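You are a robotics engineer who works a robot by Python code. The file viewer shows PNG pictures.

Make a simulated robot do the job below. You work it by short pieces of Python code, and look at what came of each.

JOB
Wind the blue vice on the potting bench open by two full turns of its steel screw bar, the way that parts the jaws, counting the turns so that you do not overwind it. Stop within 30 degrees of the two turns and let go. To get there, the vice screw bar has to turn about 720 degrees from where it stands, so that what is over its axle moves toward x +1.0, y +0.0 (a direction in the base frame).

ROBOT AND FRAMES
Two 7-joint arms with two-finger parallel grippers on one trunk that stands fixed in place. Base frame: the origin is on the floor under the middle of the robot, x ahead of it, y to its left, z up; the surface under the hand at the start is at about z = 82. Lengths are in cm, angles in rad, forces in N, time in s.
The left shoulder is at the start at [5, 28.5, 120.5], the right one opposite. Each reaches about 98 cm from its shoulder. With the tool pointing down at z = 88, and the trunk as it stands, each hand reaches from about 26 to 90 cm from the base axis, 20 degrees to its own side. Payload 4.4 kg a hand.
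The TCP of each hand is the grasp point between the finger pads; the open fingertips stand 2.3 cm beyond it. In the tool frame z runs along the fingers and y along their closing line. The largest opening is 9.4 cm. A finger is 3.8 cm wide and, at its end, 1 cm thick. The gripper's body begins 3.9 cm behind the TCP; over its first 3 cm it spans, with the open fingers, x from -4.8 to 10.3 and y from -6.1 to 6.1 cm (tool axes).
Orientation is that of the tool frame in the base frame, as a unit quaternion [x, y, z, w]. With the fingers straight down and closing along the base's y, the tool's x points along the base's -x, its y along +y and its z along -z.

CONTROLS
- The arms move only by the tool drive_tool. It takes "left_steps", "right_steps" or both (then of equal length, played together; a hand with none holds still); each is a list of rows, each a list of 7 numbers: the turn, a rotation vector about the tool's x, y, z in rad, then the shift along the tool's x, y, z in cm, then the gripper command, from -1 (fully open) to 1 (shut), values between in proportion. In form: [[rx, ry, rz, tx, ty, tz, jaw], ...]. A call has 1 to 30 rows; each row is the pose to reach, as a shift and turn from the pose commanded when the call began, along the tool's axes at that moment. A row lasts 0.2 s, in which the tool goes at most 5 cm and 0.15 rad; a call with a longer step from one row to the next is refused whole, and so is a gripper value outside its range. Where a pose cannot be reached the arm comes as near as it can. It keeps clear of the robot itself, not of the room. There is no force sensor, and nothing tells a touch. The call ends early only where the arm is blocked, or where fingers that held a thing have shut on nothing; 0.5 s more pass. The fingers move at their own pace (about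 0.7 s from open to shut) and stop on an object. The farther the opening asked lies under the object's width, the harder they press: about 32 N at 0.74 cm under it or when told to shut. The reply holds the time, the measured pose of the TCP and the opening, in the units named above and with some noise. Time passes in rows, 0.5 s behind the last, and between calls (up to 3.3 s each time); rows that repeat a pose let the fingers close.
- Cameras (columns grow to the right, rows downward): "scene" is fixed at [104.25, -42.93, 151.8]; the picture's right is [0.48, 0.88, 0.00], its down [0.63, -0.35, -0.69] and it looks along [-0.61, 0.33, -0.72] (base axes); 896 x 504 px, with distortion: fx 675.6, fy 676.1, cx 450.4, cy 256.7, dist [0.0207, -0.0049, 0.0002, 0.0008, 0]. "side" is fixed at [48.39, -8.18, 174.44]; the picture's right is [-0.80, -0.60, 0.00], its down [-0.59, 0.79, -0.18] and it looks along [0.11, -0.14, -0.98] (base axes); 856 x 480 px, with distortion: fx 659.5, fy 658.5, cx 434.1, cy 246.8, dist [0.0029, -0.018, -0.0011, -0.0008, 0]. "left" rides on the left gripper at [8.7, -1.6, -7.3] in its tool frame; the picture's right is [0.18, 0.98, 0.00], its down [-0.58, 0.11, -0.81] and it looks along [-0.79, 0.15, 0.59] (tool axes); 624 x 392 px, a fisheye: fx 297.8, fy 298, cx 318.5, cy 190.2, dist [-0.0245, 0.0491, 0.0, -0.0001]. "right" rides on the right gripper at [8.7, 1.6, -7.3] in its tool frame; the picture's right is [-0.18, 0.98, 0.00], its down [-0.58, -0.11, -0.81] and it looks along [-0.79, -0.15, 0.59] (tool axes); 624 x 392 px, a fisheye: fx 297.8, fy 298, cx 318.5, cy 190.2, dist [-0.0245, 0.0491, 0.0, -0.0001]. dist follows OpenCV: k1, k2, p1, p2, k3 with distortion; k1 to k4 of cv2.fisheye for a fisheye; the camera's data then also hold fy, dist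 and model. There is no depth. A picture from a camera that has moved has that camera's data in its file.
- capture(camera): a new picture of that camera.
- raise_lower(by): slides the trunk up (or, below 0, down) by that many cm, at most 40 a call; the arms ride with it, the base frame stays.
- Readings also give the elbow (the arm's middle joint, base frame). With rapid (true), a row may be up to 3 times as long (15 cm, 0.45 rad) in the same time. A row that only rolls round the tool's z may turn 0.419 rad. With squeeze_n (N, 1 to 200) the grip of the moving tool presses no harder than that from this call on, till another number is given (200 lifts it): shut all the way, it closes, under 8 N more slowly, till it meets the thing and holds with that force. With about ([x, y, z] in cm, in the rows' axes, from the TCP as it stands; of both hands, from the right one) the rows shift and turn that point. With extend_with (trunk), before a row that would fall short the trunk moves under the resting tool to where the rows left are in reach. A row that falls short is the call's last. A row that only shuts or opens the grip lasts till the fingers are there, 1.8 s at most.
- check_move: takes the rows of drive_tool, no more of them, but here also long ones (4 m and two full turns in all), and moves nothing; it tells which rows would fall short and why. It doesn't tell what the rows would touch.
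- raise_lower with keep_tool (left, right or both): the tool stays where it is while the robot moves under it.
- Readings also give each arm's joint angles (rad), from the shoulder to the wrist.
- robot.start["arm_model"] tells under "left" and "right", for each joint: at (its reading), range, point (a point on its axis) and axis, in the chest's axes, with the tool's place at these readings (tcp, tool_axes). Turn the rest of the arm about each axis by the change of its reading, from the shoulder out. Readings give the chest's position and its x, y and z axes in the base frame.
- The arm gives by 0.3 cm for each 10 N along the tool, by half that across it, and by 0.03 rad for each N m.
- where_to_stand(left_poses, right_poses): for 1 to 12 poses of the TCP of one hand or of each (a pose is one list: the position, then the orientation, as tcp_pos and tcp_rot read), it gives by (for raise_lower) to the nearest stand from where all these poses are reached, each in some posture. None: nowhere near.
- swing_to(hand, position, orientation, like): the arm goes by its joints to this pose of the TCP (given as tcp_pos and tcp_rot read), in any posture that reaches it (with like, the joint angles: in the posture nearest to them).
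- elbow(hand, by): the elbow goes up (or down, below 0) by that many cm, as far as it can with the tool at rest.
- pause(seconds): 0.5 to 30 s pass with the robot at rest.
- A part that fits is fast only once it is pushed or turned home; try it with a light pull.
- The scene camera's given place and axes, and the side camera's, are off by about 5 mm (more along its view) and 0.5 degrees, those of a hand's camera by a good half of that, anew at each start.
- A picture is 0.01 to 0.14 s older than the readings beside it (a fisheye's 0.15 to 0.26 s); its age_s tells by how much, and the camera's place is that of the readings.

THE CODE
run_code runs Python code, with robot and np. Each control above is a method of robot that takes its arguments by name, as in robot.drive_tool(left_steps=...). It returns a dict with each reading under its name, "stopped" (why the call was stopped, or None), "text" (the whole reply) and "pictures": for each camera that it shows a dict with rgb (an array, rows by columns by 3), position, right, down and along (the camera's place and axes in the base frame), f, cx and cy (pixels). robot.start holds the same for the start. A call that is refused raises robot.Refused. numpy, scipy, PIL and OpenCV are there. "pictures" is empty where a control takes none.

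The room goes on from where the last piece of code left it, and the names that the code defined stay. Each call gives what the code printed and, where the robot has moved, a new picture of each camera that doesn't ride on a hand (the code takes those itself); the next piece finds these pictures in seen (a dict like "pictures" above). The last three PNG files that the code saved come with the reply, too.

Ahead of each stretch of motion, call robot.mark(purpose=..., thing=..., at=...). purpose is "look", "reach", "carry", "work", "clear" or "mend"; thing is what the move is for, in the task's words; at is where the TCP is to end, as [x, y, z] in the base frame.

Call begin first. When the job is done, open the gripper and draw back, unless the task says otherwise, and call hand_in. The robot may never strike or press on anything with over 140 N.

Request:
begin()

```text
The code runs in /workdir/runs/start0.
time: 0.0
left_tcp_pos: [67.57, 10.71, 107.38]
left_tcp_rot: [0.0, 1.0, 0.0, 0.0]
left_width: 9.4
left_joint angles: [1.311, 0.335, -1.087, 1.407, 1.246, -1.908, 0.955]
left_elbow: [44.17, 40.35, 111.11]
right_tcp_pos: [58.28, -45.2, 108.46]
right_tcp_rot: [-0.001, 1.0, 0.0, 0.0]
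right_width: 9.43
right_joint angles: [1.103, 1.049, -0.846, 1.74, -1.752, 1.909, -2.564]
right_elbow: [25.72, -64.19, 111.72]
trunk travel left (down, up): [-28.5, 27.9]
chest position: [-0.01, -0.06, 120.47]
chest axes: [[1.0, 0.0, 0.0], [0.0, 1.0, 0.0], [0.0, 0.0, 1.0]]
at 0 s; pictures: scene, side
```

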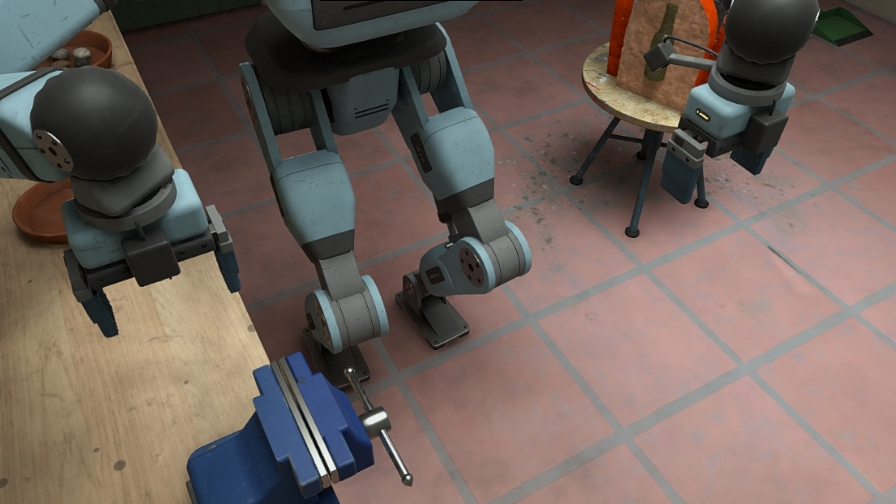

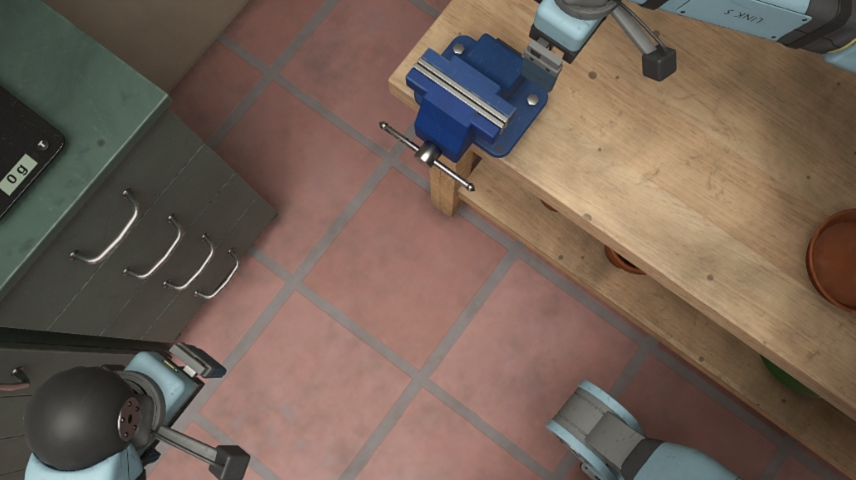

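```python
from PIL import Image
import cv2
s=robot.start
print(s.keys())
print(s['arm_model'])
for k,v in s['pictures'].items():
    print(k,{a:b for a,b in v.items() if a!='rgb'})
def crop(p,box,sc,name):
    im=Image.fromarray(p['rgb']).crop(box); im=im.resize((im.width*sc,im.height*sc),Image.BICUBIC); im.save(name)
crop(s['pictures']['scene'],(240,330,440,504),5,'a.png')
crop(s['pictures']['side'],(360,20,560,210),5,'b.png')
```

```text
dict_keys(['stopped', 'text', 'time', 'left_tcp_pos', 'left_tcp_rot', 'left_width', 'left_joint angles', 'left_elbow', 'right_tcp_pos', 'right_tcp_rot', 'right_width', 'right_joint angles', 'right_elbow', 'trunk travel left (down, up)', 'chest position', 'chest axes', 'pictures', 'arm_model'])
{'left': {'at': [1.31004, 0.33545, -1.08717, 1.40639, 1.24599, -1.90677, 0.9547], 'range': [[-1.15192, 2.96706], [-0.40143, 2.56563], [-2.56563, 2.56563], [0.03491, 2.51327], [-2.86234, 2.86234], [-2.00713, 2.00713], [-3.00197, 3.00197]], 'point': [[5.0, 20.94, 0.0], [5.0, 28.5, 0.0], [16.5, 32.65, -3.07], [44.12, 40.66, -9.48], [52.77, 31.71, -5.86], [67.6, 10.75, 3.1], [67.6, 10.75, -2.4]], 'axis': [[0.0, -1.0, 0.0], [0.2578, 0.0, 0.9662], [-0.9123, -0.3293, 0.2434], [-0.0803, -0.4391, -0.8948], [-0.5454, 0.7708, -0.3293], [-0.8163, -0.5776, 0.0001], [0.0003, -0.0003, 1.0]], 'slides': [False, False, False, False, False, False, False], 'tcp': [67.6, 10.75, -13.1], 'tool_axes': [[-1.0, 0.0003, 0.0003], [0.0003, 1.0, 0.0003], [-0.0003, 0.0003, -1.0]]}, 'right': {'at': [1.1034, 1.04912, -0.84666, 1.74062, -1.75301, 1.90974, -2.56476], 'range': [[-1.15192, 2.96706], [-0.40143, 2.56563], [-2.56563, 2.56563], [0.03491, 2.51327], [-2.86234, 2.86234], [-2.00713, 2.00713], [-3.00197, 3.00197]], 'point': [[5.0, -20.94, 0.0], [5.0, -28.5, 0.0], [10.61, -39.42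, -2.83], [25.44, -64.17, -8.83], [36.74, -59.16, -4.92], [58.23, -45.17, 4.13], [58.24, -45.17, -1.37]], 'axis': [[0.0, -1.0, 0.0], [-0.4505, 0.0, -0.8928], [0.445, -0.8669, -0.2245], [-0.1753, -0.3302, 0.9275], [0.7904, 0.5145, 0.3326], [-0.5455, 0.8381, -0.0001], [0.0001, 0.0, -1.0]], 'slides': [False, False, False, False, False, False, False], 'tcp': [58.24, -45.17, -12.07], 'tool_axes': [[-1.0, -0.0001, -0.0001], [-0.0001, 1.0, 0.0], [0.0001, 0.0, -1.0]]}}
scene {'position': array([104.25, -42.93, 151.8 ]), 'right': array([0.4792, 0.8777, 0.    ]), 'down': array([ 0.6344, -0.3464, -0.691 ]), 'along': array([-0.6065,  0.3311, -0.7228]), 'f': 675.6, 'cx': 450.4, 'cy': 256.7, 'fy': 676.1, 'dist': array([ 0.0207, -0.0049,  0.0002,  0.0008,  0.    ]), 'model': 'radial', 'age_s': 0.033}
right {'position': array([ 49.56, -43.61, 115.9 ]), 'right': array([ 1.840e-01,  9.829e-01, -6.000e-04]), 'down': array([ 0.5805, -0.1081,  0.807 ]), 'along': array([ 0.7932, -0.1489, -0.5905]), 'f': 297.8, 'cx': 318.5, 'cy': 190.2, 'fy': 298.0, 'dist': array([-0.0245,  0.0491,  0.    , -0.0001]), 'model': 'fisheye', 'age_s': 0.248}
left {'position': array([ 58.87,   9.19, 114.72]), 'right': array([-1.848e-01,  9.828e-01,  6.000e-04]), 'down': array([0.5811, 0.1088, 0.8066]), 'along': array([ 0.7926,  0.1494, -0.5911]), 'f': 297.8, 'cx': 318.5, 'cy': 190.2, 'fy': 298.0, 'dist': array([-0.0245,  0.0491,  0.    , -0.0001]), 'model': 'fisheye', 'age_s': 0.223}
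side {'position': array([ 48.39,  -8.18, 174.44]), 'right': array([-0.8033, -0.5956,  0.    ]), 'down': array([-0.5861,  0.7905, -0.1778]), 'along': array([ 0.1059, -0.1428, -0.9841]), 'f': 659.5, 'cx': 434.1, 'cy': 246.8, 'fy': 658.5, 'dist': array([ 0.0029, -0.018 , -0.0011, -0.0008,  0.    ]), 'model': 'radial', 'age_s': 0.047}
at 0 s; pictures: a.png, b.png
```

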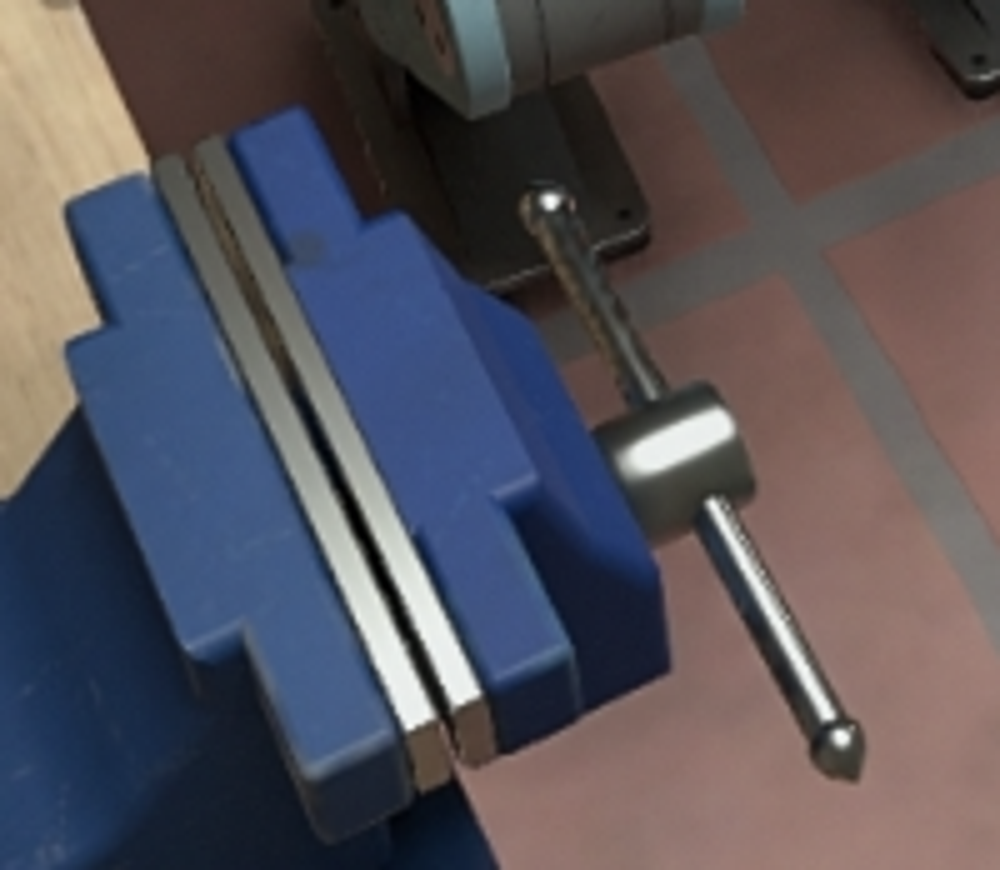

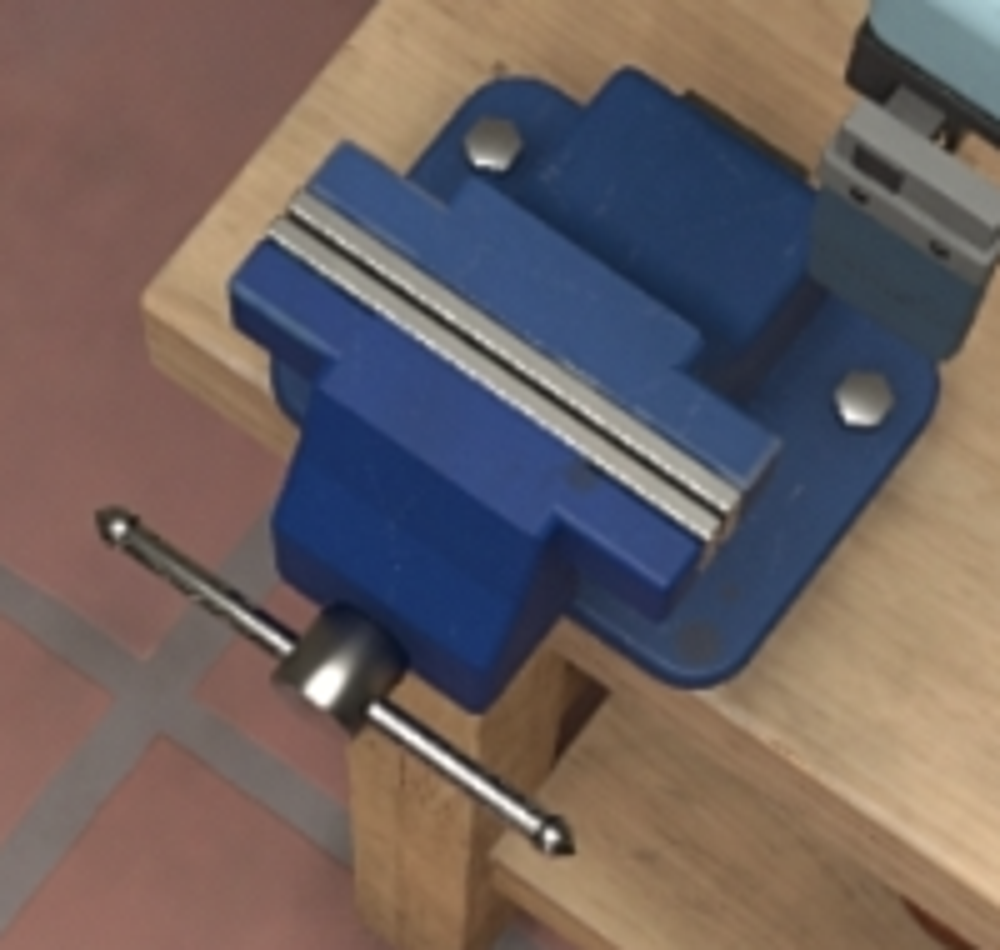

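```python
from scipy.spatial.transform import Rotation as R
def KD(p):
    return np.array([[p['f'],0,p['cx']],[0,p['fy'],p['cy']],[0,0,1.]]),np.array(p['dist'],float)
def ray(p,uv):
    K,D=KD(p); a=np.array(uv,float).reshape(1,1,2)
    n=(cv2.fisheye.undistortPoints(a,K,D) if p['model']=='fisheye' else cv2.undistortPoints(a,K,D)).ravel()
    d=n[0]*p['right']+n[1]*p['down']+p['along']
    return np.array(p['position'],float),d/np.linalg.norm(d)
def proj(p,X):
    K,D=KD(p); X=np.atleast_2d(X)-p['position']
    c=np.stack([X@p['right'],X@p['down'],X@p['along']],1).reshape(-1,1,3)
    z=np.zeros(3)
    o=(cv2.fisheye.projectPoints(c,z,z,K,D) if p['model']=='fisheye' else cv2.projectPoints(c,z,z,K,D))[0]
    return o.reshape(-1,2)
def tri(obs):
    A=np.zeros((3,3));b=np.zeros(3);rs=[]
    for p,uv in obs:
        o,d=ray(p,uv);M=np.eye(3)-np.outer(d,d);A+=M;b+=M@o;rs.append((o,M))
    X=np.linalg.solve(A,b)
    return X.round(2),[round(float(np.linalg.norm(M@(X-o))),2) for o,M in rs]
P=s['pictures']
sc=lambda x,y:(240+(x+.5)/5-.5,330+(y+.5)/5-.5)
sd=lambda x,y:(360+(x+.5)/5-.5,20+(y+.5)/5-.5)
for n,a,b in [('near end',(547,206),(551,835)),('far end',(838,748),(118,526)),('hub',(690,455),(328,682)),('jaw1 far',(480,700),(278,228)),('jaw1 near',(208,142),(712,530)),('jaw2 far',(423,727),(298,198)),('jaw2 near',(168,158),(735,497))]:
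    print(n,tri([(P['scene'],sc(*a)),(P['side'],sd(*b))]))
crop(P['left'],(0,0,624,392),2,'a.png');crop(P['right'],(0,0,624,392),2,'b.png')
```

```text
near end (array([ 58.95, -31.38,  84.95]), [0.37, 0.37])
far end (array([ 74.24, -31.32,  84.98]), [0.3, 0.3])
hub (array([ 66.62, -31.19,  85.08]), [0.35, 0.35])
jaw1 far (array([ 73.67, -38.24,  92.87]), [0.1, 0.1])
jaw1 near (array([ 59.49, -38.41,  92.98]), [0.31, 0.31])
jaw2 far (array([ 73.72, -39.3 ,  92.9 ]), [0.17, 0.17])
jaw2 near (array([ 59.54, -39.36,  93.14]), [0.23, 0.23])
at 0 s; pictures: a.png, b.png
```

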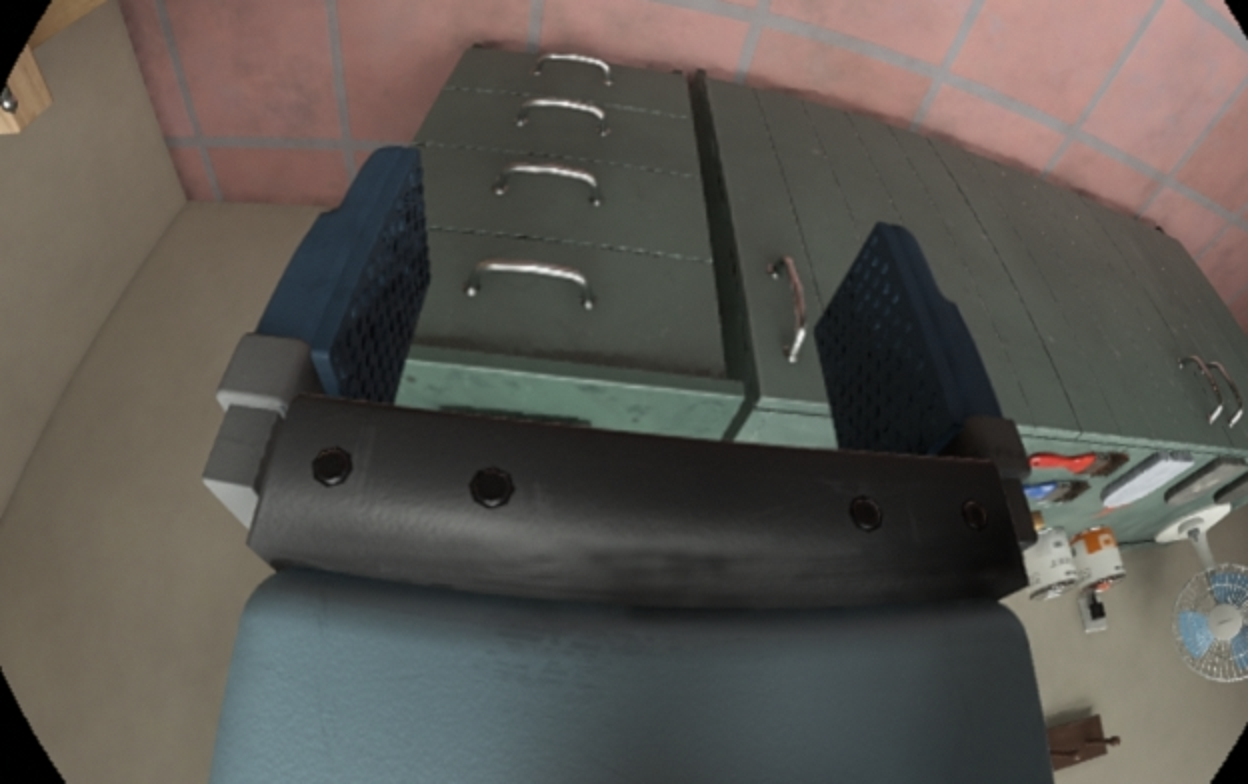

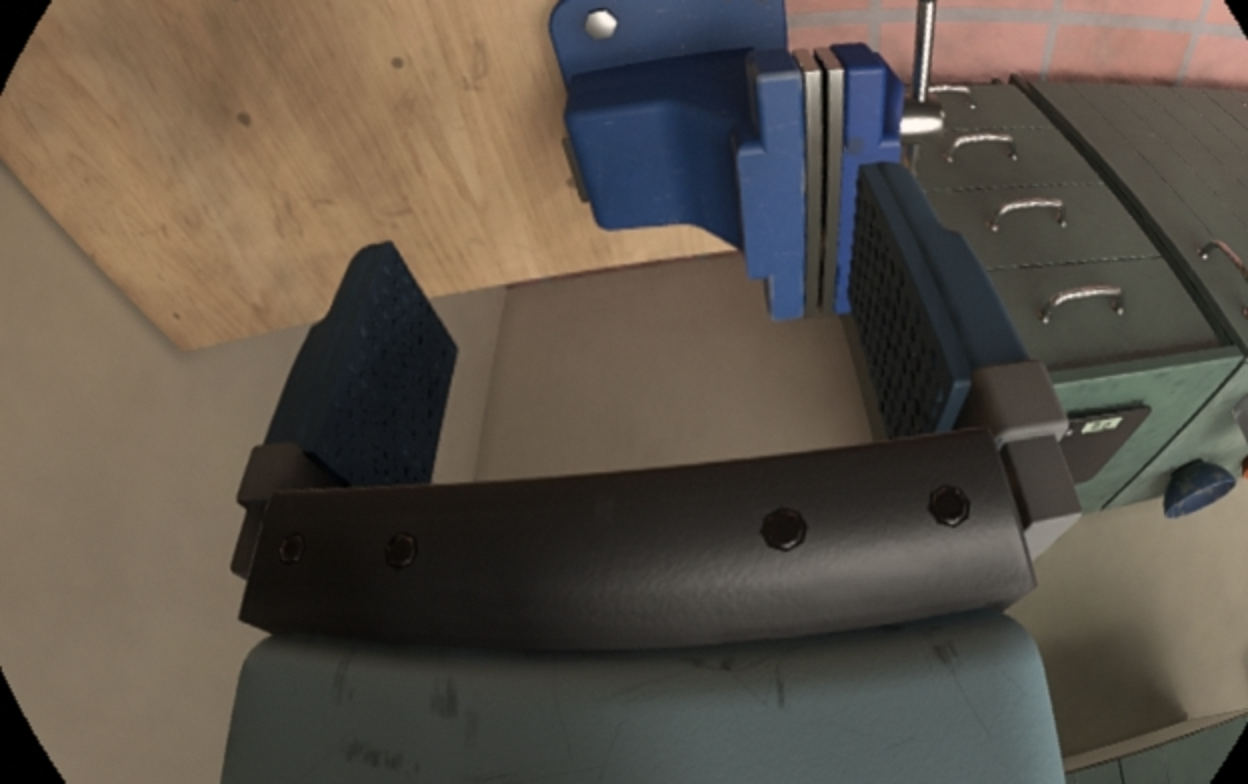

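```python
for n,a,b in [('face near top',(532,320),(482,668)),('face far top',(655,570),(275,525))]:
    print(n,tri([(P['scene'],sc(*a)),(P['side'],sd(*b))]))
def onz(p,uv,z):
    o,d=ray(p,uv);return (o+d*(z-o[2])/d[2]).round(2)
print('bench edge',onz(P['side'],sd(143,300),82),onz(P['side'],sd(1000,885),82),onz(P['scene'],sc(150,160),82))
print('hub 3 cams',tri([(P['scene'],sc(685,455)),(P['side'],sd(333,682)),(P['right'],(917/2,122/2))]))
print(proj(P['right'],np.array([[66.6,-31.35,85],[62,-31.35,85],[59.49,-38.41,92.98],[73.67,-38.24,92.87]]))*2)
AM=s['arm_model']
def fk(h,q,chest):
    m=AM[h];Rm=np.eye(3);t=np.zeros(3);pts=[]
    for i in range(7):
        a=np.array(m['axis'][i]);p=np.array(m['point'][i])
        pts.append(Rm@p+t+chest)
        Ri=R.from_rotvec(a/np.linalg.norm(a)*(q[i]-m['at'][i])).as_matrix()
        t=Rm@(p-Ri@p)+t;Rm=Rm@Ri
    return Rm@np.array(m['tcp'])+t+chest,Rm@np.array(m['tool_axes']).T,pts
from scipy.optimize import least_squares
def ik(h,pos,Rt,q0,chest):
    rg=np.array(AM[h]['range'])
    def f(q):
        p,Rq,_=fk(h,q,chest)
        return np.r_[p-pos,30*R.from_matrix(Rq@Rt.T).as_rotvec(),0.05*(q-q0)]
    r=least_squares(f,np.clip(q0,rg[:,0]+.01,rg[:,1]-.01),bounds=(rg[:,0],rg[:,1]))
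    return r.x,np.linalg.norm(r.fun[:6])
def Rtool(tilt):
    z=np.array([np.sin(tilt),-np.cos(tilt),0]);x=np.array([0,0,1.]);return np.stack([x,np.cross(z,x),z],1)
C=np.array([66.6,-31.35,85.0])
for tl in (0,10,15):
    Rt=Rtool(np.radians(tl));qt=R.from_matrix(Rt).as_quat()
    poses=[list(C+5.3*np.array([np.sin(a),0,np.cos(a)])-1.2*Rt[:,2])+list(qt) for a in np.arange(8)*np.pi/4]
    print(tl,robot.where_to_stand(left_poses=poses)['text'])
    for dz in (-18,-24):
        q=np.array(s['left_joint angles'])
        for p in poses[::2]:
            q,e=ik('left',np.array(p[:3]),Rt,q,np.array([0,0,120.5+dz]));print('  ',dz,q.round(2),round(e,2),fk('left',q,np.array([0,0,120.5+dz]))[2][3].round())
```

```text
face near top (array([ 63.07, -33.36,  87.28]), [0.21, 0.21])
face far top (array([ 70.04, -33.35,  87.43]), [0.33, 0.33])
bench edge [ 78.94 -37.9   82.  ] [ 48.17 -38.31  82.  ] [ 50.73 -39.32  82.  ]
hub 3 cams (array([ 66.85, -31.01,  86.31]), [0.77, 0.54, 0.62])
[[896.4014139  100.92404534]
 [901.50196921  29.40402673]
 [810.14321422  49.07643473]
 [811.40129195 287.65606799]]
0 by: None
   -18 [ 0.94 -0.39 -0.58  0.89  1.6  -0.88  1.93] 0.0 [37. 11. 81.]
   -18 [ 1.17 -0.4  -0.89  0.4   2.28 -0.88  1.5 ] 0.0 [41. 11. 89.]
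   -18 [ 0.99 -0.29 -0.98  0.72  2.23 -0.74  1.56] 0.0 [39. 15. 82.]
   -18 [ 1.   -0.16 -1.13  1.07  2.17 -0.54  1.83] 0.0 [40. 20. 81.]
   -24 [ 1.01 -0.39 -0.58  0.93  1.56 -0.89  2.06] 0.0 [38. 11. 77.]
   -24 [ 1.16 -0.4  -0.69  0.54  1.97 -0.88  1.71] 0.0 [41. 11. 83.]
   -24 [ 0.97 -0.32 -0.79  0.83  1.9  -0.78  1.79] 0.0 [38. 14. 75.]
   -24 [ 0.96 -0.23 -0.91  1.13  1.77 -0.66  2.1 ] 0.0 [39. 17. 74.]
10 by: None
   -18 [ 0.85 -0.4  -0.57  1.02  1.36 -0.74  2.1 ] 0.0 [35. 11. 79.]
   -18 [ 0.99 -0.4  -0.63  0.67  1.78 -0.7   1.73] 0.0 [38. 11. 83.]
   -18 [ 0.81 -0.34 -0.71  0.87  1.71 -0.64  1.78] 0.0 [34. 13. 77.]
   -18 [ 0.77 -0.27 -0.83  1.17  1.47 -0.56  2.17] 0.0 [34. 16. 75.]
   -24 [ 0.93 -0.4  -0.58  1.06  1.31 -0.75  2.25] 0.0 [37. 11. 75.]
   -24 [ 1.03 -0.4  -0.59  0.76  1.63 -0.71  1.91] 0.0 [39. 11. 78.]
   -24 [ 0.85 -0.35 -0.69  0.97  1.56 -0.65  1.98] 0.0 [35. 13. 72.]
   -24 [ 0.81 -0.3  -0.76  1.23  1.3  -0.64  2.34] 0.0 [35. 15. 70.]
15 by: -20.0
   -18 [ 0.82 -0.4  -0.59  1.07  1.24 -0.66  2.21] 0.0 [34. 11. 78.]
   -18 [ 0.94 -0.4  -0.61  0.75  1.65 -0.61  1.82] 0.0 [37. 11. 81.]
   -18 [ 0.77 -0.35 -0.7   0.93  1.58 -0.56  1.86] 0.0 [33. 13. 75.]
   -18 [ 0.7  -0.31 -0.75  1.22  1.24 -0.56  2.27] 0.0 [32. 14. 73.]
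   -24 [ 0.9  -0.4  -0.59  1.11  1.17 -0.68  2.36] 0.0 [36. 11. 74.]
   -24 [ 0.98 -0.4  -0.59  0.83  1.5  -0.63  2.02] 0.0 [38. 11. 77.]
   -24 [ 0.81 -0.35 -0.68  1.02  1.41 -0.58  2.09] 0.0 [34. 13. 71.]
   -24 [ 0.75 -0.35 -0.71  1.27  1.1  -0.63  2.43] 0.0 [33. 13. 69.]
at 0 s; pictures: scene, side
```

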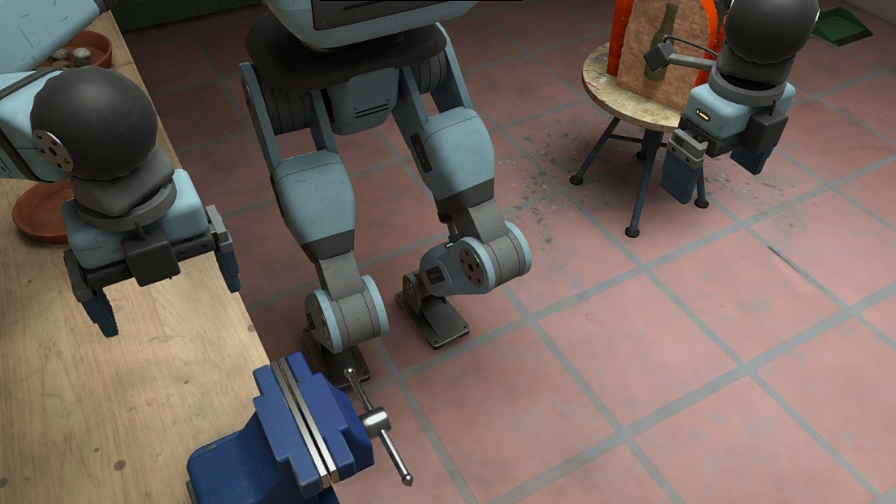

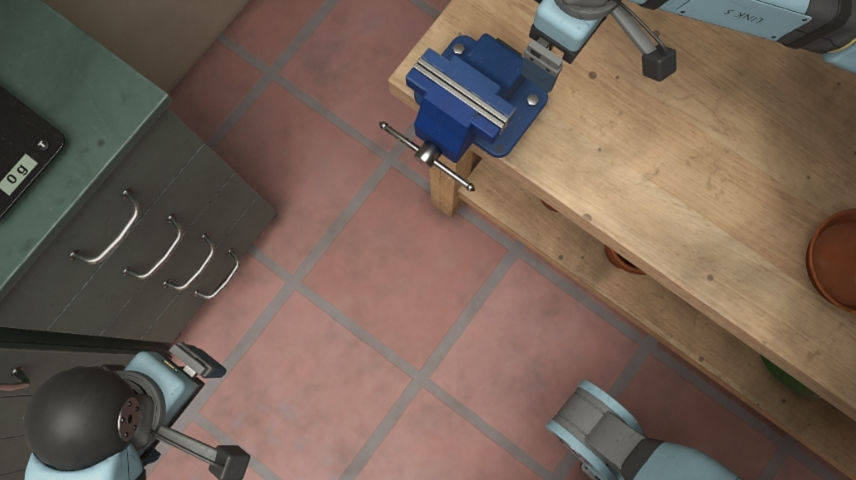

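```python
def Rtool(tilt,pitch=0,roll=0):
    z=np.array([np.sin(tilt)*np.cos(pitch),-np.cos(tilt)*np.cos(pitch),-np.sin(pitch)]);x=np.array([0,0,1.]);x=x-z*(x@z);x/=np.linalg.norm(x)
    return np.stack([x,np.cross(z,x),z],1)@R.from_rotvec([0,0,roll]).as_matrix()
C=np.array([66.6,-31.1,86.0])
for h in ('left','right'):
  print(h,'hub',robot.where_to_stand(**{h+'_poses':[list(C+[0,d,0])+list(R.from_matrix(Rtool(0,0,r)).as_quat()) for r in (-np.pi/2,0,np.pi/2) for d in (0.8,4)]})['text'])
  for tl,pt in ((0,0),(10,0),(15,0),(20,0),(25,0),(20,10)):
    Rt=Rtool(np.radians(tl),np.radians(pt));qt=R.from_matrix(Rt).as_quat()
    poses=[list(C+5.3*np.array([np.sin(a),0,np.cos(a)])-1.2*Rt[:,2])+list(qt) for a in np.arange(8)*np.pi/4]
    print(h,tl,pt,robot.where_to_stand(**{h+'_poses':poses})['text'])
    if tl==20 and pt==0:
      for dz in (0,-12,-20):
        q=np.array(s[h+'_joint angles'])
        for p in poses[::2]:
            ch=np.array([0,0,120.5+dz]);q,e=ik(h,np.array(p[:3]),Rt,q,ch);print('  ',dz,q.round(2),round(e,2),fk(h,q,ch)[2][3].round())
```

```text
left hub by: -20.0
left 0 0 by: None
left 10 0 by: None
left 15 0 by: -20.0
left 20 0 by: -20.0
   0 [ 0.67 -0.4  -0.6   0.85  1.59 -0.52  1.66] 0.0 [30. 11. 92.]
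   0 [ 0.97 -0.4  -1.14  0.35  2.86 -0.55  0.97] 0.8 [ 37.  10. 100.]
   0 [ 0.84 -0.38 -1.11  0.43  2.86 -0.53  0.85] 0.0 [34. 11. 96.]
   0 [ 0.79 -0.18 -1.24  0.95  2.86 -0.21  0.96] 0.0 [35. 19. 92.]
   -12 [ 0.73 -0.4  -0.6   1.07  1.19 -0.57  2.17] 0.0 [32. 11. 81.]
   -12 [ 0.87 -0.4  -0.63  0.73  1.7  -0.51  1.71] 0.0 [35. 11. 85.]
   -12 [ 0.71 -0.36 -0.7   0.89  1.65 -0.46  1.73] 0.0 [31. 13. 80.]
   -12 [ 0.6  -0.34 -0.72  1.19  1.18 -0.49  2.19] 0.0 [28. 13. 77.]
   -20 [ 0.83 -0.4  -0.61  1.15  1.05 -0.61  2.42] 0.0 [34. 11. 76.]
   -20 [ 0.91 -0.4  -0.6   0.87  1.41 -0.54  2.04] 0.0 [36. 11. 78.]
   -20 [ 0.74 -0.36 -0.68  1.04  1.33 -0.5   2.1 ] 0.0 [32. 13. 73.]
   -20 [ 0.65 -0.38 -0.66  1.29  0.95 -0.6   2.43] 0.0 [29. 12. 71.]
left 25 0 by: -20.0
left 20 10 by: -20.0
right hub by: -20.0
right 0 0 by: 0.0
right 10 0 by: 0.0
right 15 0 by: 0.0
right 20 0 by: -10.0
   0 [ 1.7   0.17 -2.57  1.66 -2.03  2.01 -3.  ] 16.2 [ 46. -35. 124.]
   0 [ 1.58  0.16 -2.57  1.48 -2.13  1.98 -3.  ] 18.82 [ 47. -34. 119.]
   0 [ 1.49  0.16 -2.57  1.48 -2.13  2.01 -3.  ] 15.72 [ 46. -34. 116.]
   0 [ 1.61  0.18 -2.57  1.67 -2.04  2.01 -3.  ] 13.05 [ 47. -35. 121.]
   -12 [ 1.93  0.16 -2.57  1.83 -1.91  2.01 -3.  ] 17.89 [ 45. -34. 122.]
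   -12 [ 1.8   0.16 -2.57  1.65 -2.01  2.01 -3.  ] 19.91 [ 46. -34. 116.]
   -12 [ 1.73  0.17 -2.57  1.69 -2.01  2.01 -3.  ] 16.34 [ 46. -35. 113.]
   -12 [ 1.87  0.17 -2.57  1.87 -1.9   2.01 -3.  ] 14.2 [ 45. -34. 119.]
   -20 [ 2.08  0.15 -2.57  1.91 -1.84  2.01 -3.  ] 19.69 [ 42. -34. 119.]
   -20 [ 1.94  0.16 -2.57  1.75 -1.95  2.01 -3.  ] 21.31 [ 44. -34. 114.]
   -20 [ 1.88  0.16 -2.57  1.8  -1.93  2.01 -3.  ] 17.43 [ 45. -34. 112.]
   -20 [ 2.03  0.15 -2.57  1.97 -1.81  2.01 -3.  ] 15.56 [ 43. -34. 117.]
right 25 0 by: -10.0
right 20 10 by: -10.0
at 0 s; pictures: scene, side
```

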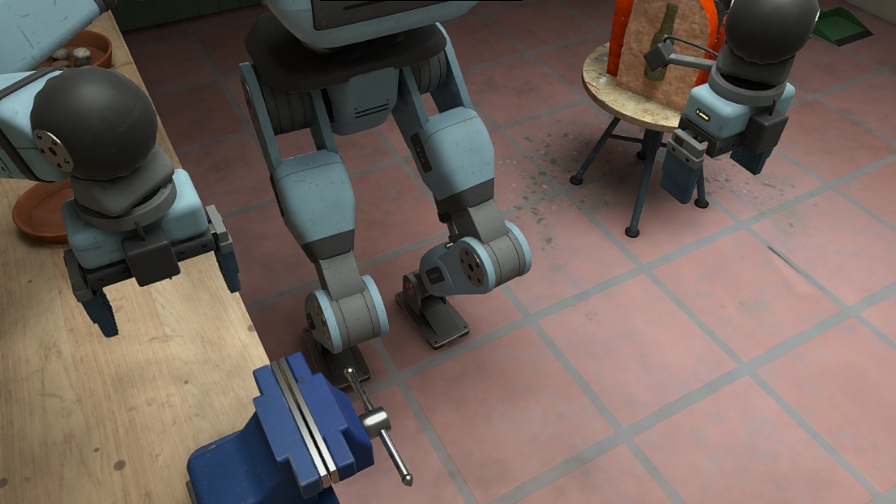

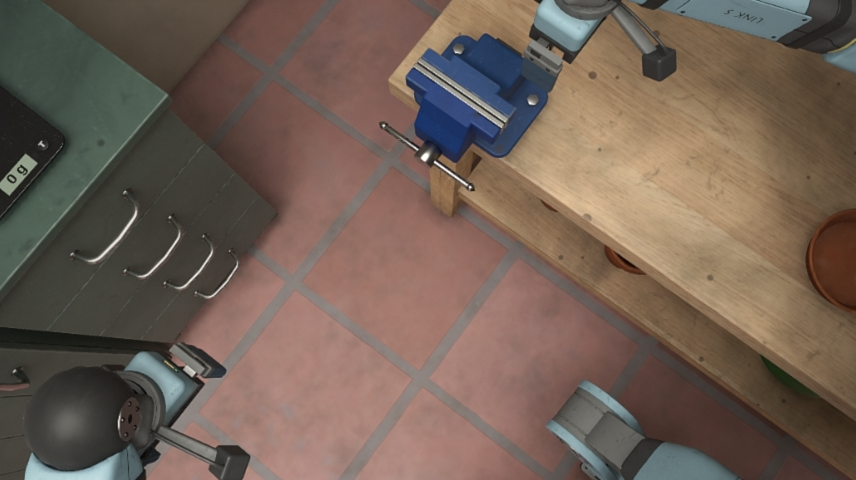

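```python
TILT=np.radians(18);Rt=Rtool(TILT)
tip_pre=np.array([61.2,-28.0,82.6]);tcp_pre=tip_pre-2.3*Rt[:,2]
robot.mark(purpose='reach',thing='vice screw bar',at=[float(v) for v in tcp_pre.round(1)])
r=robot.raise_lower(by=-20,keep_tool='right');print(r['text'])
def pose(r,h='left'):return np.array(r[h+'_tcp_pos'],float),R.from_quat(r[h+'_tcp_rot']).as_matrix()
def rows(p0,R0,lst):
    return [[float(v) for v in np.r_[R.from_matrix(R0.T@Ri).as_rotvec(),R0.T@(p-p0),j]] for p,Ri,j in lst]
p0,R0=pose(r)
rv=R.from_matrix(R0.T@Rt).as_rotvec();print(np.linalg.norm(rv))
def prof(n,a=3,b=3):
    v=np.ones(n)
    if a:v[:a]=np.arange(1,a+1)/(a+1)
    if b:v[-b:]=np.arange(b,0,-1)/(b+1)
    return np.cumsum(v)/v.sum()
way=[(p0+(tcp_pre-p0)*u,R0@R.from_rotvec(rv*u).as_matrix(),min(1,-1+3*u)) for u in prof(20)]
print(robot.check_move(left_steps=rows(p0,R0,way))['text'])
circ=[(C+5.3*np.array([np.sin(a),0,np.cos(a)])+[0,-1.15,0]-2.3*Rt[:,2],Rt,1) for a in np.radians(-120+np.arange(25)*30)]
print(robot.check_move(left_steps=rows(p0,R0,[way[-1]]+circ))['text'])
```

```text
time: 3.4
left_tcp_pos: [67.65, 10.76, 87.5]
left_tcp_rot: [0.0, 1.0, 0.0, 0.0]
left_width: 9.4
left_joint angles: [1.309, 0.335, -1.089, 1.407, 1.246, -1.904, 0.955]
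left_elbow: [44.29, 40.49, 91.39]
right_tcp_pos: [58.23, -45.26, 108.4]
right_tcp_rot: [-0.001, 1.0, 0.0, 0.0]
right_width: 9.43
right_joint angles: [1.847, 1.033, -1.365, 1.574, -1.415, 2.011, -2.552]
right_elbow: [27.16, -63.56, 107.78]
trunk travel left (down, up): [-8.5, 47.9]
chest position: [-0.02, -0.07, 100.58]
chest axes: [[1.0, 0.0, 0.0002], [0.0, 1.0, 0.0], [-0.0002, 0.0, 1.0]]
2.2843286751900407
every row is in reach
every row is in reach
at 3 s; pictures: scene, side
```

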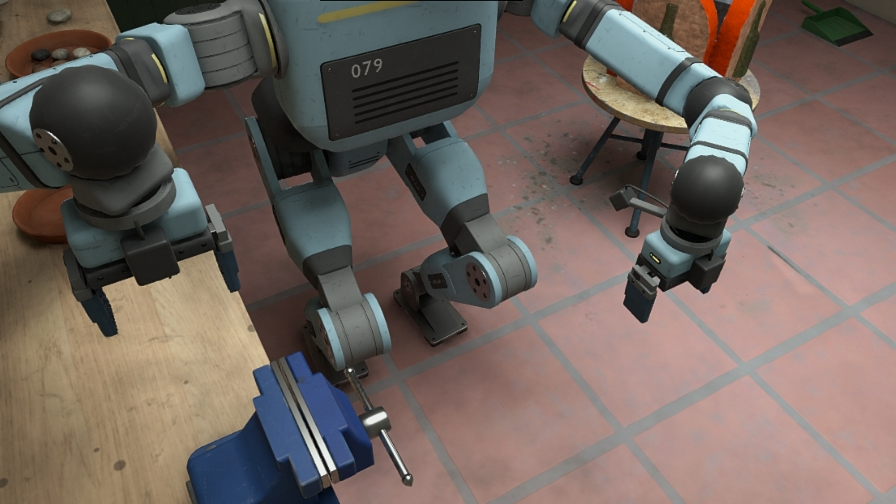

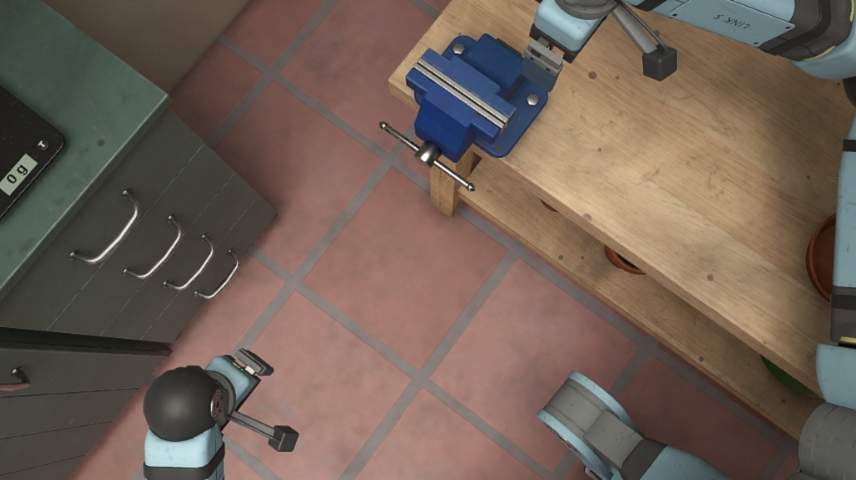

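```python
r=robot.drive_tool(left_steps=rows(p0,R0,way));print(r['text'])
L1=r['pictures'].get('left') or robot.capture(camera='left')['pictures']['left']
L1=robot.capture(camera='left')['pictures']['left']
S1=robot.capture(camera='scene')['pictures']['scene'];D1=robot.capture(camera='side')['pictures']['side']
crop(L1,(0,0,624,392),2,'a.png');crop(S1,(290,320,490,504),5,'b.png');crop(D1,(360,80,560,270),5,'c.png')
```

```text
time: 7.9
left_tcp_pos: [60.4, -25.81, 82.58]
left_tcp_rot: [0.57, -0.418, 0.572, 0.416]
left_width: 0.0
left_joint angles: [0.684, -0.183, -0.822, 1.365, 1.168, -0.497, 2.44]
left_elbow: [31.97, 19.51, 69.76]
right_tcp_pos: [58.09, -45.2, 108.6]
right_tcp_rot: [-0.001, 1.0, 0.0, 0.0]
right_width: 9.43
right_joint angles: [1.848, 1.033, -1.363, 1.573, -1.414, 2.012, -2.552]
right_elbow: [27.26, -63.58, 107.09]
left joints allow a turn about the tool's z of: [6.283, -0.349]
trunk travel left (down, up): [-8.5, 47.9]
chest position: [-0.01, -0.04, 100.5]
chest axes: [[1.0, 0.0, 0.0001], [0.0, 1.0, 0.0], [-0.0001, 0.0, 1.0]]
at 8 s; pictures: scene, side, a.png, b.png, c.png
```

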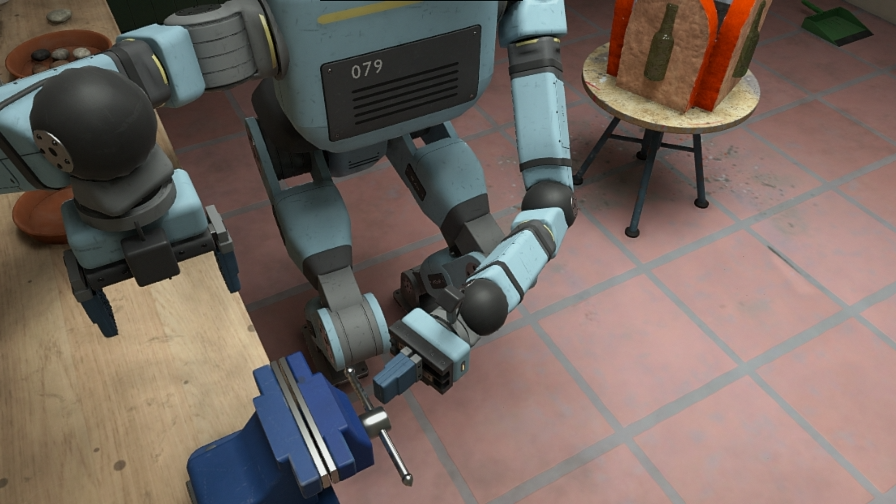

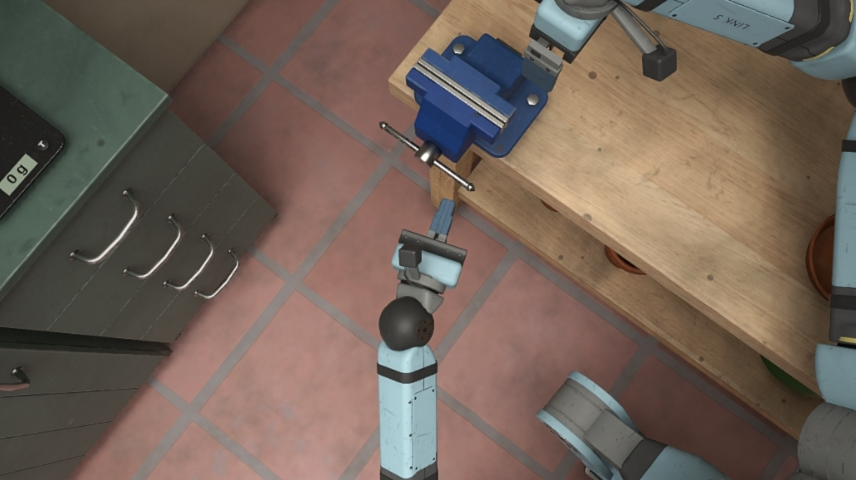

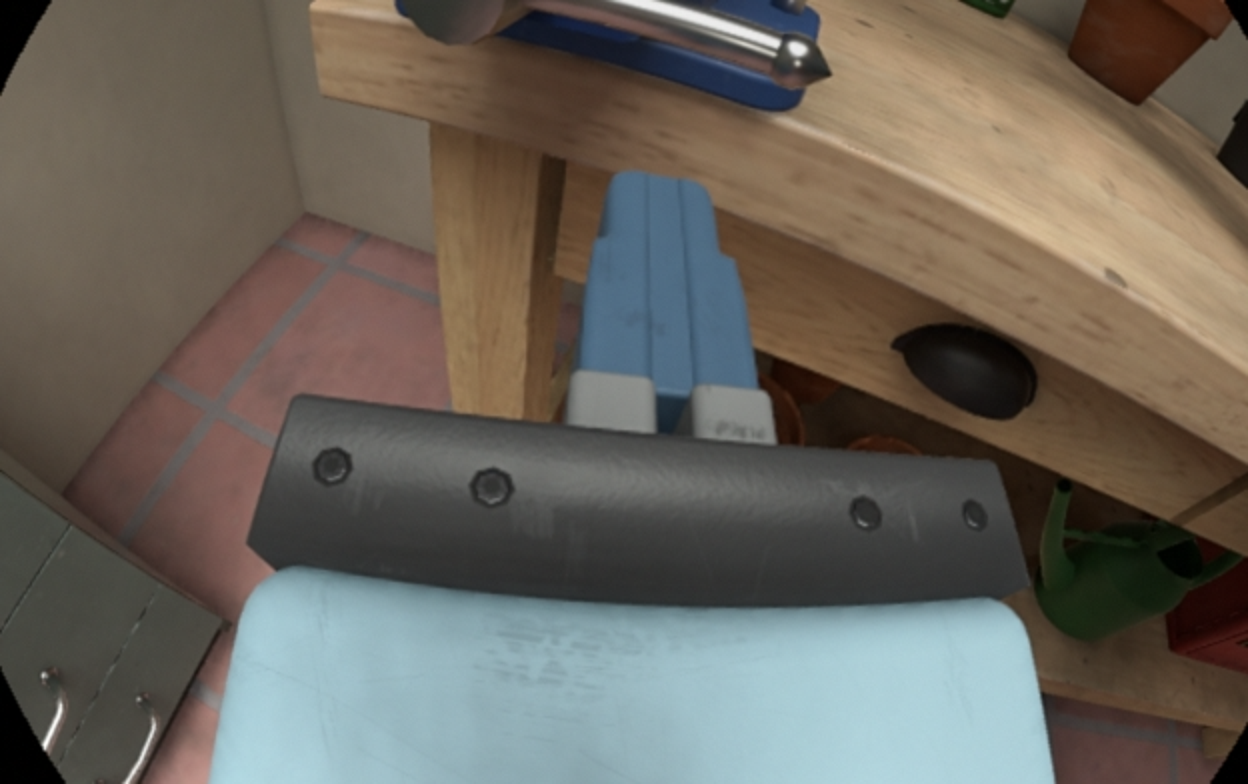

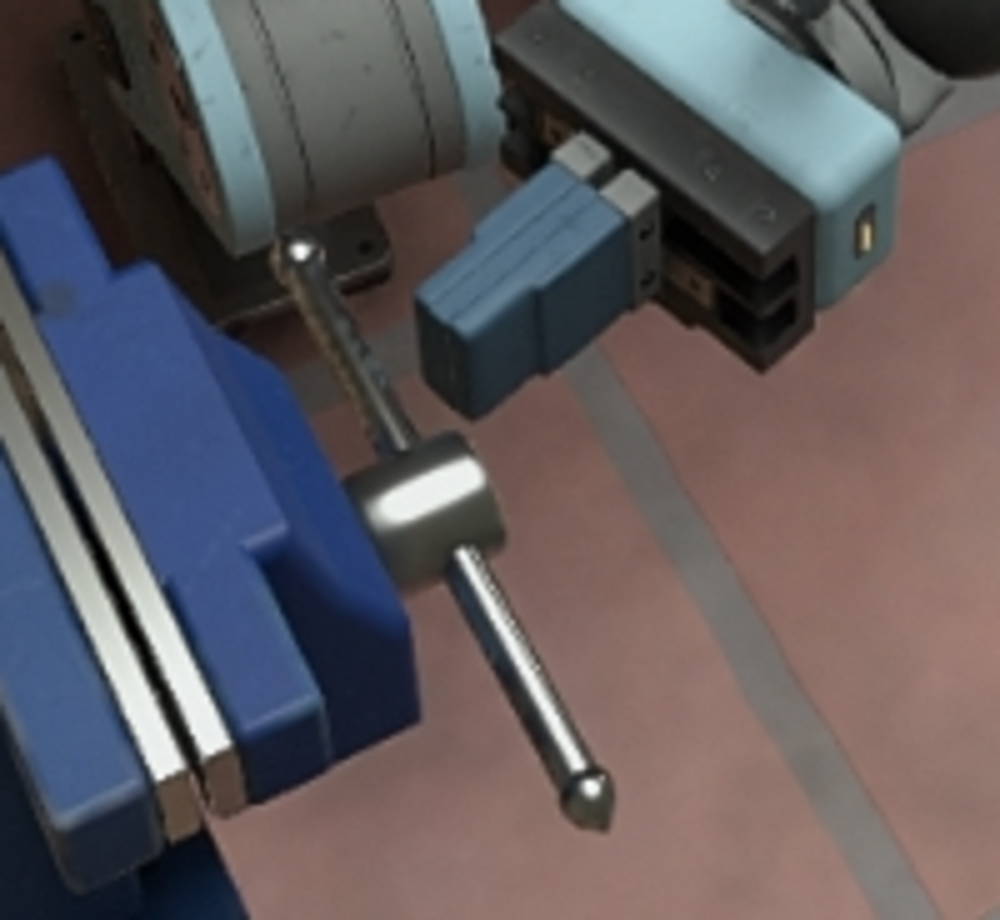

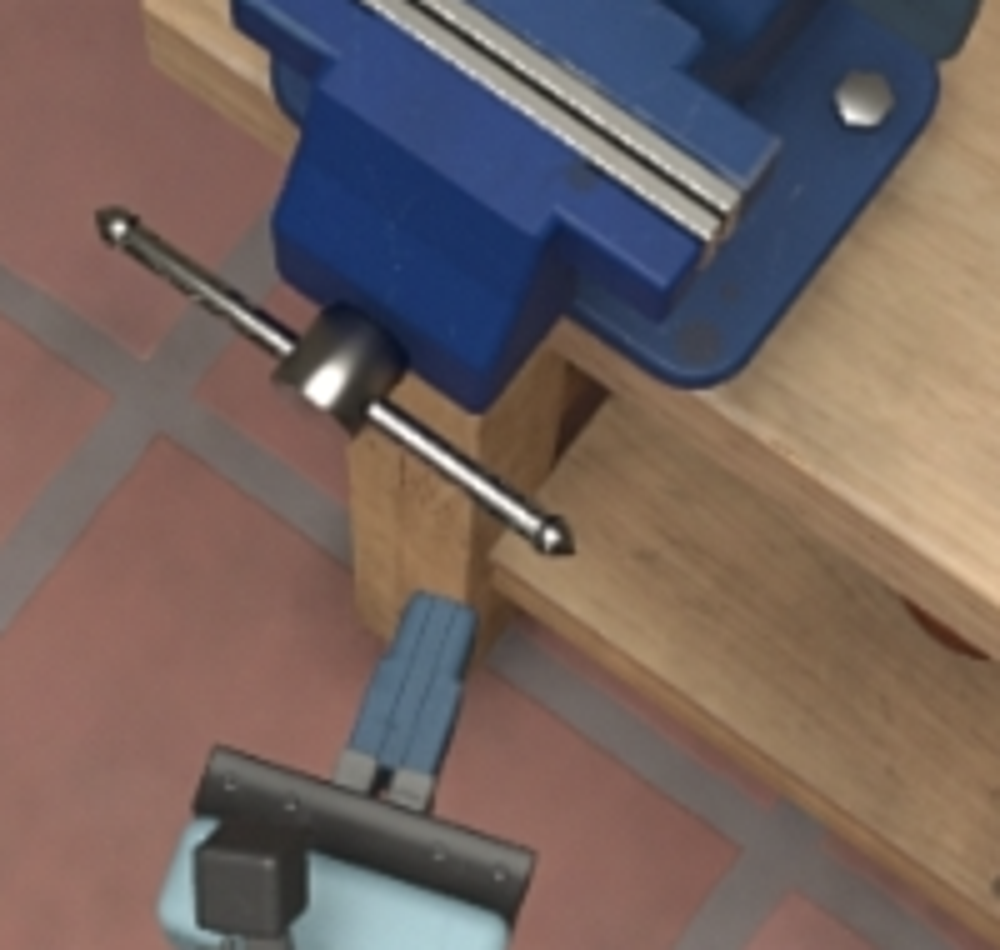

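```python
sc2=lambda x,y:np.array((290+(x+.5)/5-.5,320+(y+.5)/5-.5))
sd2=lambda x,y:np.array((360+(x+.5)/5-.5,80+(y+.5)/5-.5))
lf=lambda x,y:np.array(((x+.5)/2-.5,(y+.5)/2-.5))
p1,R1=pose(r)
F={'tiptop':((442,318),(445,600),(660,176)),'s1':((765,212),(230,785),(333,466)),'s2':((712,170),(291,805),(492,487)),'s3':((587,75),(440,855),(865,513)),'s4':((540,38),(500,875),(974,514)),
   'ball':((298,257),(550,536),(797,62))}
for n,(a,b,c) in F.items():
    X,e=tri([(S1,sc2(*a)),(D1,sd2(*b))]);Y,e2=tri([(S1,sc2(*a)),(D1,sd2(*b)),(L1,lf(*c))])
    o,d=ray(L1,lf(*c));ot=R1.T@(o-p1);dt=R1.T@d
    print(n,X,e,'tool',(R1.T@(X-p1)).round(2),'|',Y,e2,(R1.T@(Y-p1)).round(2))
    if n=='tiptop':print('  hand cam at z=2.3',ot+dt*(2.3-ot[2])/dt[2])
# joint fit: small shifts of the fixed cameras, symmetric screws, finger corners
def sh(p,d):
    q=dict(p);q['position']=np.array(p['position'])+d;return q
def res(v):
    ds,dd=v[0:3],v[3:6];w,t,sx,sz,y1,y2=v[6:12];cx,cy,cz,L,an=v[12:17]
    S,D=sh(S1,ds),sh(D1,dd);T=lambda *a:p1+R1@np.array(a)
    e=np.array([np.cos(an),0,-np.sin(an)]);Cc=np.array([cx,cy,cz])
    pts={'tiptop':T(w,0,2.25),'s1':T(sx,-y1,sz),'s2':T(sx,-y2,sz),'s3':T(sx,y2,sz),'s4':T(sx,y1,sz),'ball':Cc-L*e}
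    o=[]
    for n,(a,b,c) in F.items():
        o+=[(proj(S,pts[n])[0]-sc2(*a))/.6,(proj(D,pts[n])[0]-sd2(*b))/.6,(proj(L1,pts[n])[0]-lf(*c))/5]
    o+=[(proj(S,Cc+L*e)[0]-sc2(588,797))/.6,(proj(D,Cc+L*e)[0]-sd2(118,226))/.6]
    o+=[(proj(S,T(*k))[0]-sc2(*u))/.8 for k,u in [((w,-t,2.25),(468,336)),((w,t,2.25),(415,297)),((-w,-t,2.25),(476,420)),((-w,t,2.25),(424,378))]]
    o+=[ds/1.,dd/1.]
    return np.concatenate(o)
f=least_squares(res,[0]*6+[1.9,1,2,-5,4,2,66.6,-31.3,86,7.6,0]);print(f.x.round(2),f.cost,f.fun.round(1))
print(np.sqrt(np.diag(np.linalg.inv(f.jac.T@f.jac))).round(2))
dS,dD=f.x[:3],f.x[3:6]
for n,a,b in [('face near top',(532,320),(482,668)),('face far top',(655,570),(275,525))]:
    print(n,tri([(sh(S1,dS),sc(*a)),(sh(D1,dD),sd(*b))]))
print(proj(P['right'],f.x[12:15])*2)
```

```text
tiptop [ 60.56 -28.61  82.47] [0.35, 0.35] tool [-0.11  0.7   2.72] | [ 61.03 -28.72  84.04] [0.55, 0.89, 0.58] [1.46 0.28 2.96]
  hand cam at z=2.3 [ 2.53619247 -0.09671057  2.3       ]
s1 [ 62.1  -20.54  83.26] [0.4, 0.4] tool [ 0.67 -3.23 -4.5 ] | [ 62.65 -20.59  84.47] [0.67, 0.75, 0.7] [ 1.88 -3.74 -4.29]
s2 [ 60.37 -21.11  83.26] [0.4, 0.4] tool [ 0.68 -1.4  -4.49] | [ 60.85 -21.22  84.09] [0.51, 0.68, 0.58] [ 1.51 -1.83 -4.23]
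s3 [ 56.17 -22.48  83.11] [0.41, 0.41] tool [ 0.54  3.01 -4.46] | [ 56.29 -22.68  83.91] [0.39, 0.67, 0.44] [ 1.34  2.96 -4.23]
s4 [ 54.5  -23.02  83.06] [0.39, 0.39] tool [ 0.5   4.77 -4.45] | [ 54.59 -23.17  84.15] [0.57, 0.66, 0.55] [ 1.59  4.72 -4.28]
ball [ 58.96 -31.36  84.9 ] [0.38, 0.38] tool [2.33 3.05 4.85] | [ 59.33 -31.37  86.51] [0.68, 0.83, 0.55] [3.94 2.7  4.97]
[ 1.800e-01  1.110e+00  1.180e+00  7.500e-01 -2.400e-01 -1.800e-01
  1.920e+00  8.900e-01  2.910e+00 -4.670e+00  3.930e+00  2.170e+00
  6.707e+01 -3.068e+01  8.702e+01  7.490e+00  1.000e-02] 19.353066257363896 [ 0.1 -0.2  0.1  1.7 -0.2  2.7 -0.7  0.1  0.  -0.7  0.9  1.  -0.3  0.3
 -0.1 -0.5  0.3  0.9  0.1 -0.9  0.2 -0.4 -0.7  0.7 -0.3 -1.4  0.6 -0.3
 -1.1  0.7  0.7 -0.6  0.2 -0.1 -1.1  0.7 -1.4  0.1 -1.1  0.3 -0.1  0.9
  0.6 -0.4  0.8  1.6  1.6  1.3  0.2  1.1  1.2  0.7 -0.2 -0.2]
[0.33 0.12 0.53 0.09 0.13 0.69 0.07 0.05 0.08 0.05 0.04 0.04 0.07 0.05
 0.13 0.06 0.01]
face near top (array([ 63.59, -32.66,  89.3 ]), [0.13, 0.13])
face far top (array([ 70.43, -32.66,  89.35]), [0.03, 0.03])
[[917.95133876 124.10301788]]
at 8 s; pictures: none, as the robot has not moved
```

```python
C=np.array([67.07,-30.68,87.02]);RAD=5.0;LAG=27.4
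def crank(th,adv,rad=RAD):
    a=np.radians(th-LAG)
    return C+rad*np.array([-np.cos(a),0,np.sin(a)])+[0,adv,0]-1.09*Rt[:,2]
cmd=p1.copy()
def go(pts,jaw=1):
    global cmd,r
    js=jaw if hasattr(jaw,'__len__') else [jaw]*len(pts)
    r=robot.drive_tool(left_steps=rows(cmd,Rt,[(p,Rt,j) for p,j in zip(pts,js)]));cmd=pts[-1].copy()
    print(r['text']);print('stopped',r['stopped'],'aim',cmd.round(2),'err',(pose(r)[0]-cmd).round(2))
def look():
    o={k:(r['pictures'].get(k) or robot.capture(camera=k)['pictures'][k]) for k in ('left','scene','side','right')}
    crop(o['left'],(0,0,624,392),2,'a.png');crop(o['scene'],(290,320,490,504),5,'b.png');crop(o['side'],(360,20,560,210),5,'c.png');return o
e0=crank(-12,0)
ins=[cmd+(e0-cmd)*u for u in (.15,.42,.7,.9,1)]
ths=-12+192*prof(17,3,2)
pts=ins+[crank(t,0.4*max(t,0)/360) for t in ths]
print(robot.check_move(left_steps=rows(cmd,Rt,[(p,Rt,1) for p in pts]))['text'])
robot.mark(purpose='work',thing='vice screw bar',at=[float(v) for v in pts[-1].round(1)])
go(pts);O1=look()
```

```text
every row is in reach
time: 12.6
left_tcp_pos: [71.25, -29.38, 89.42]
left_tcp_rot: [0.572, -0.416, 0.572, 0.415]
left_width: 0.0
left_joint angles: [1.005, -0.316, -0.764, 0.913, 1.55, -0.501, 2.149]
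left_elbow: [38.95, 14.03, 80.65]
right_tcp_pos: [58.09, -45.2, 108.59]
right_tcp_rot: [-0.001, 1.0, 0.0, 0.0]
right_width: 9.43
right_joint angles: [1.847, 1.033, -1.363, 1.573, -1.415, 2.012, -2.552]
right_elbow: [27.26, -63.58, 107.09]
left joints allow a turn about the tool's z of: [5.061, -0.698]
trunk travel left (down, up): [-8.5, 47.9]
chest position: [-0.01, -0.04, 100.5]
chest axes: [[1.0, 0.0, 0.0002], [0.0, 1.0, 0.0], [-0.0002, 0.0, 1.0]]
stopped None aim [ 71.17 -29.44  89.32] err [0.08 0.06 0.1 ]
at 13 s; pictures: scene, side, a.png, b.png, c.png
```

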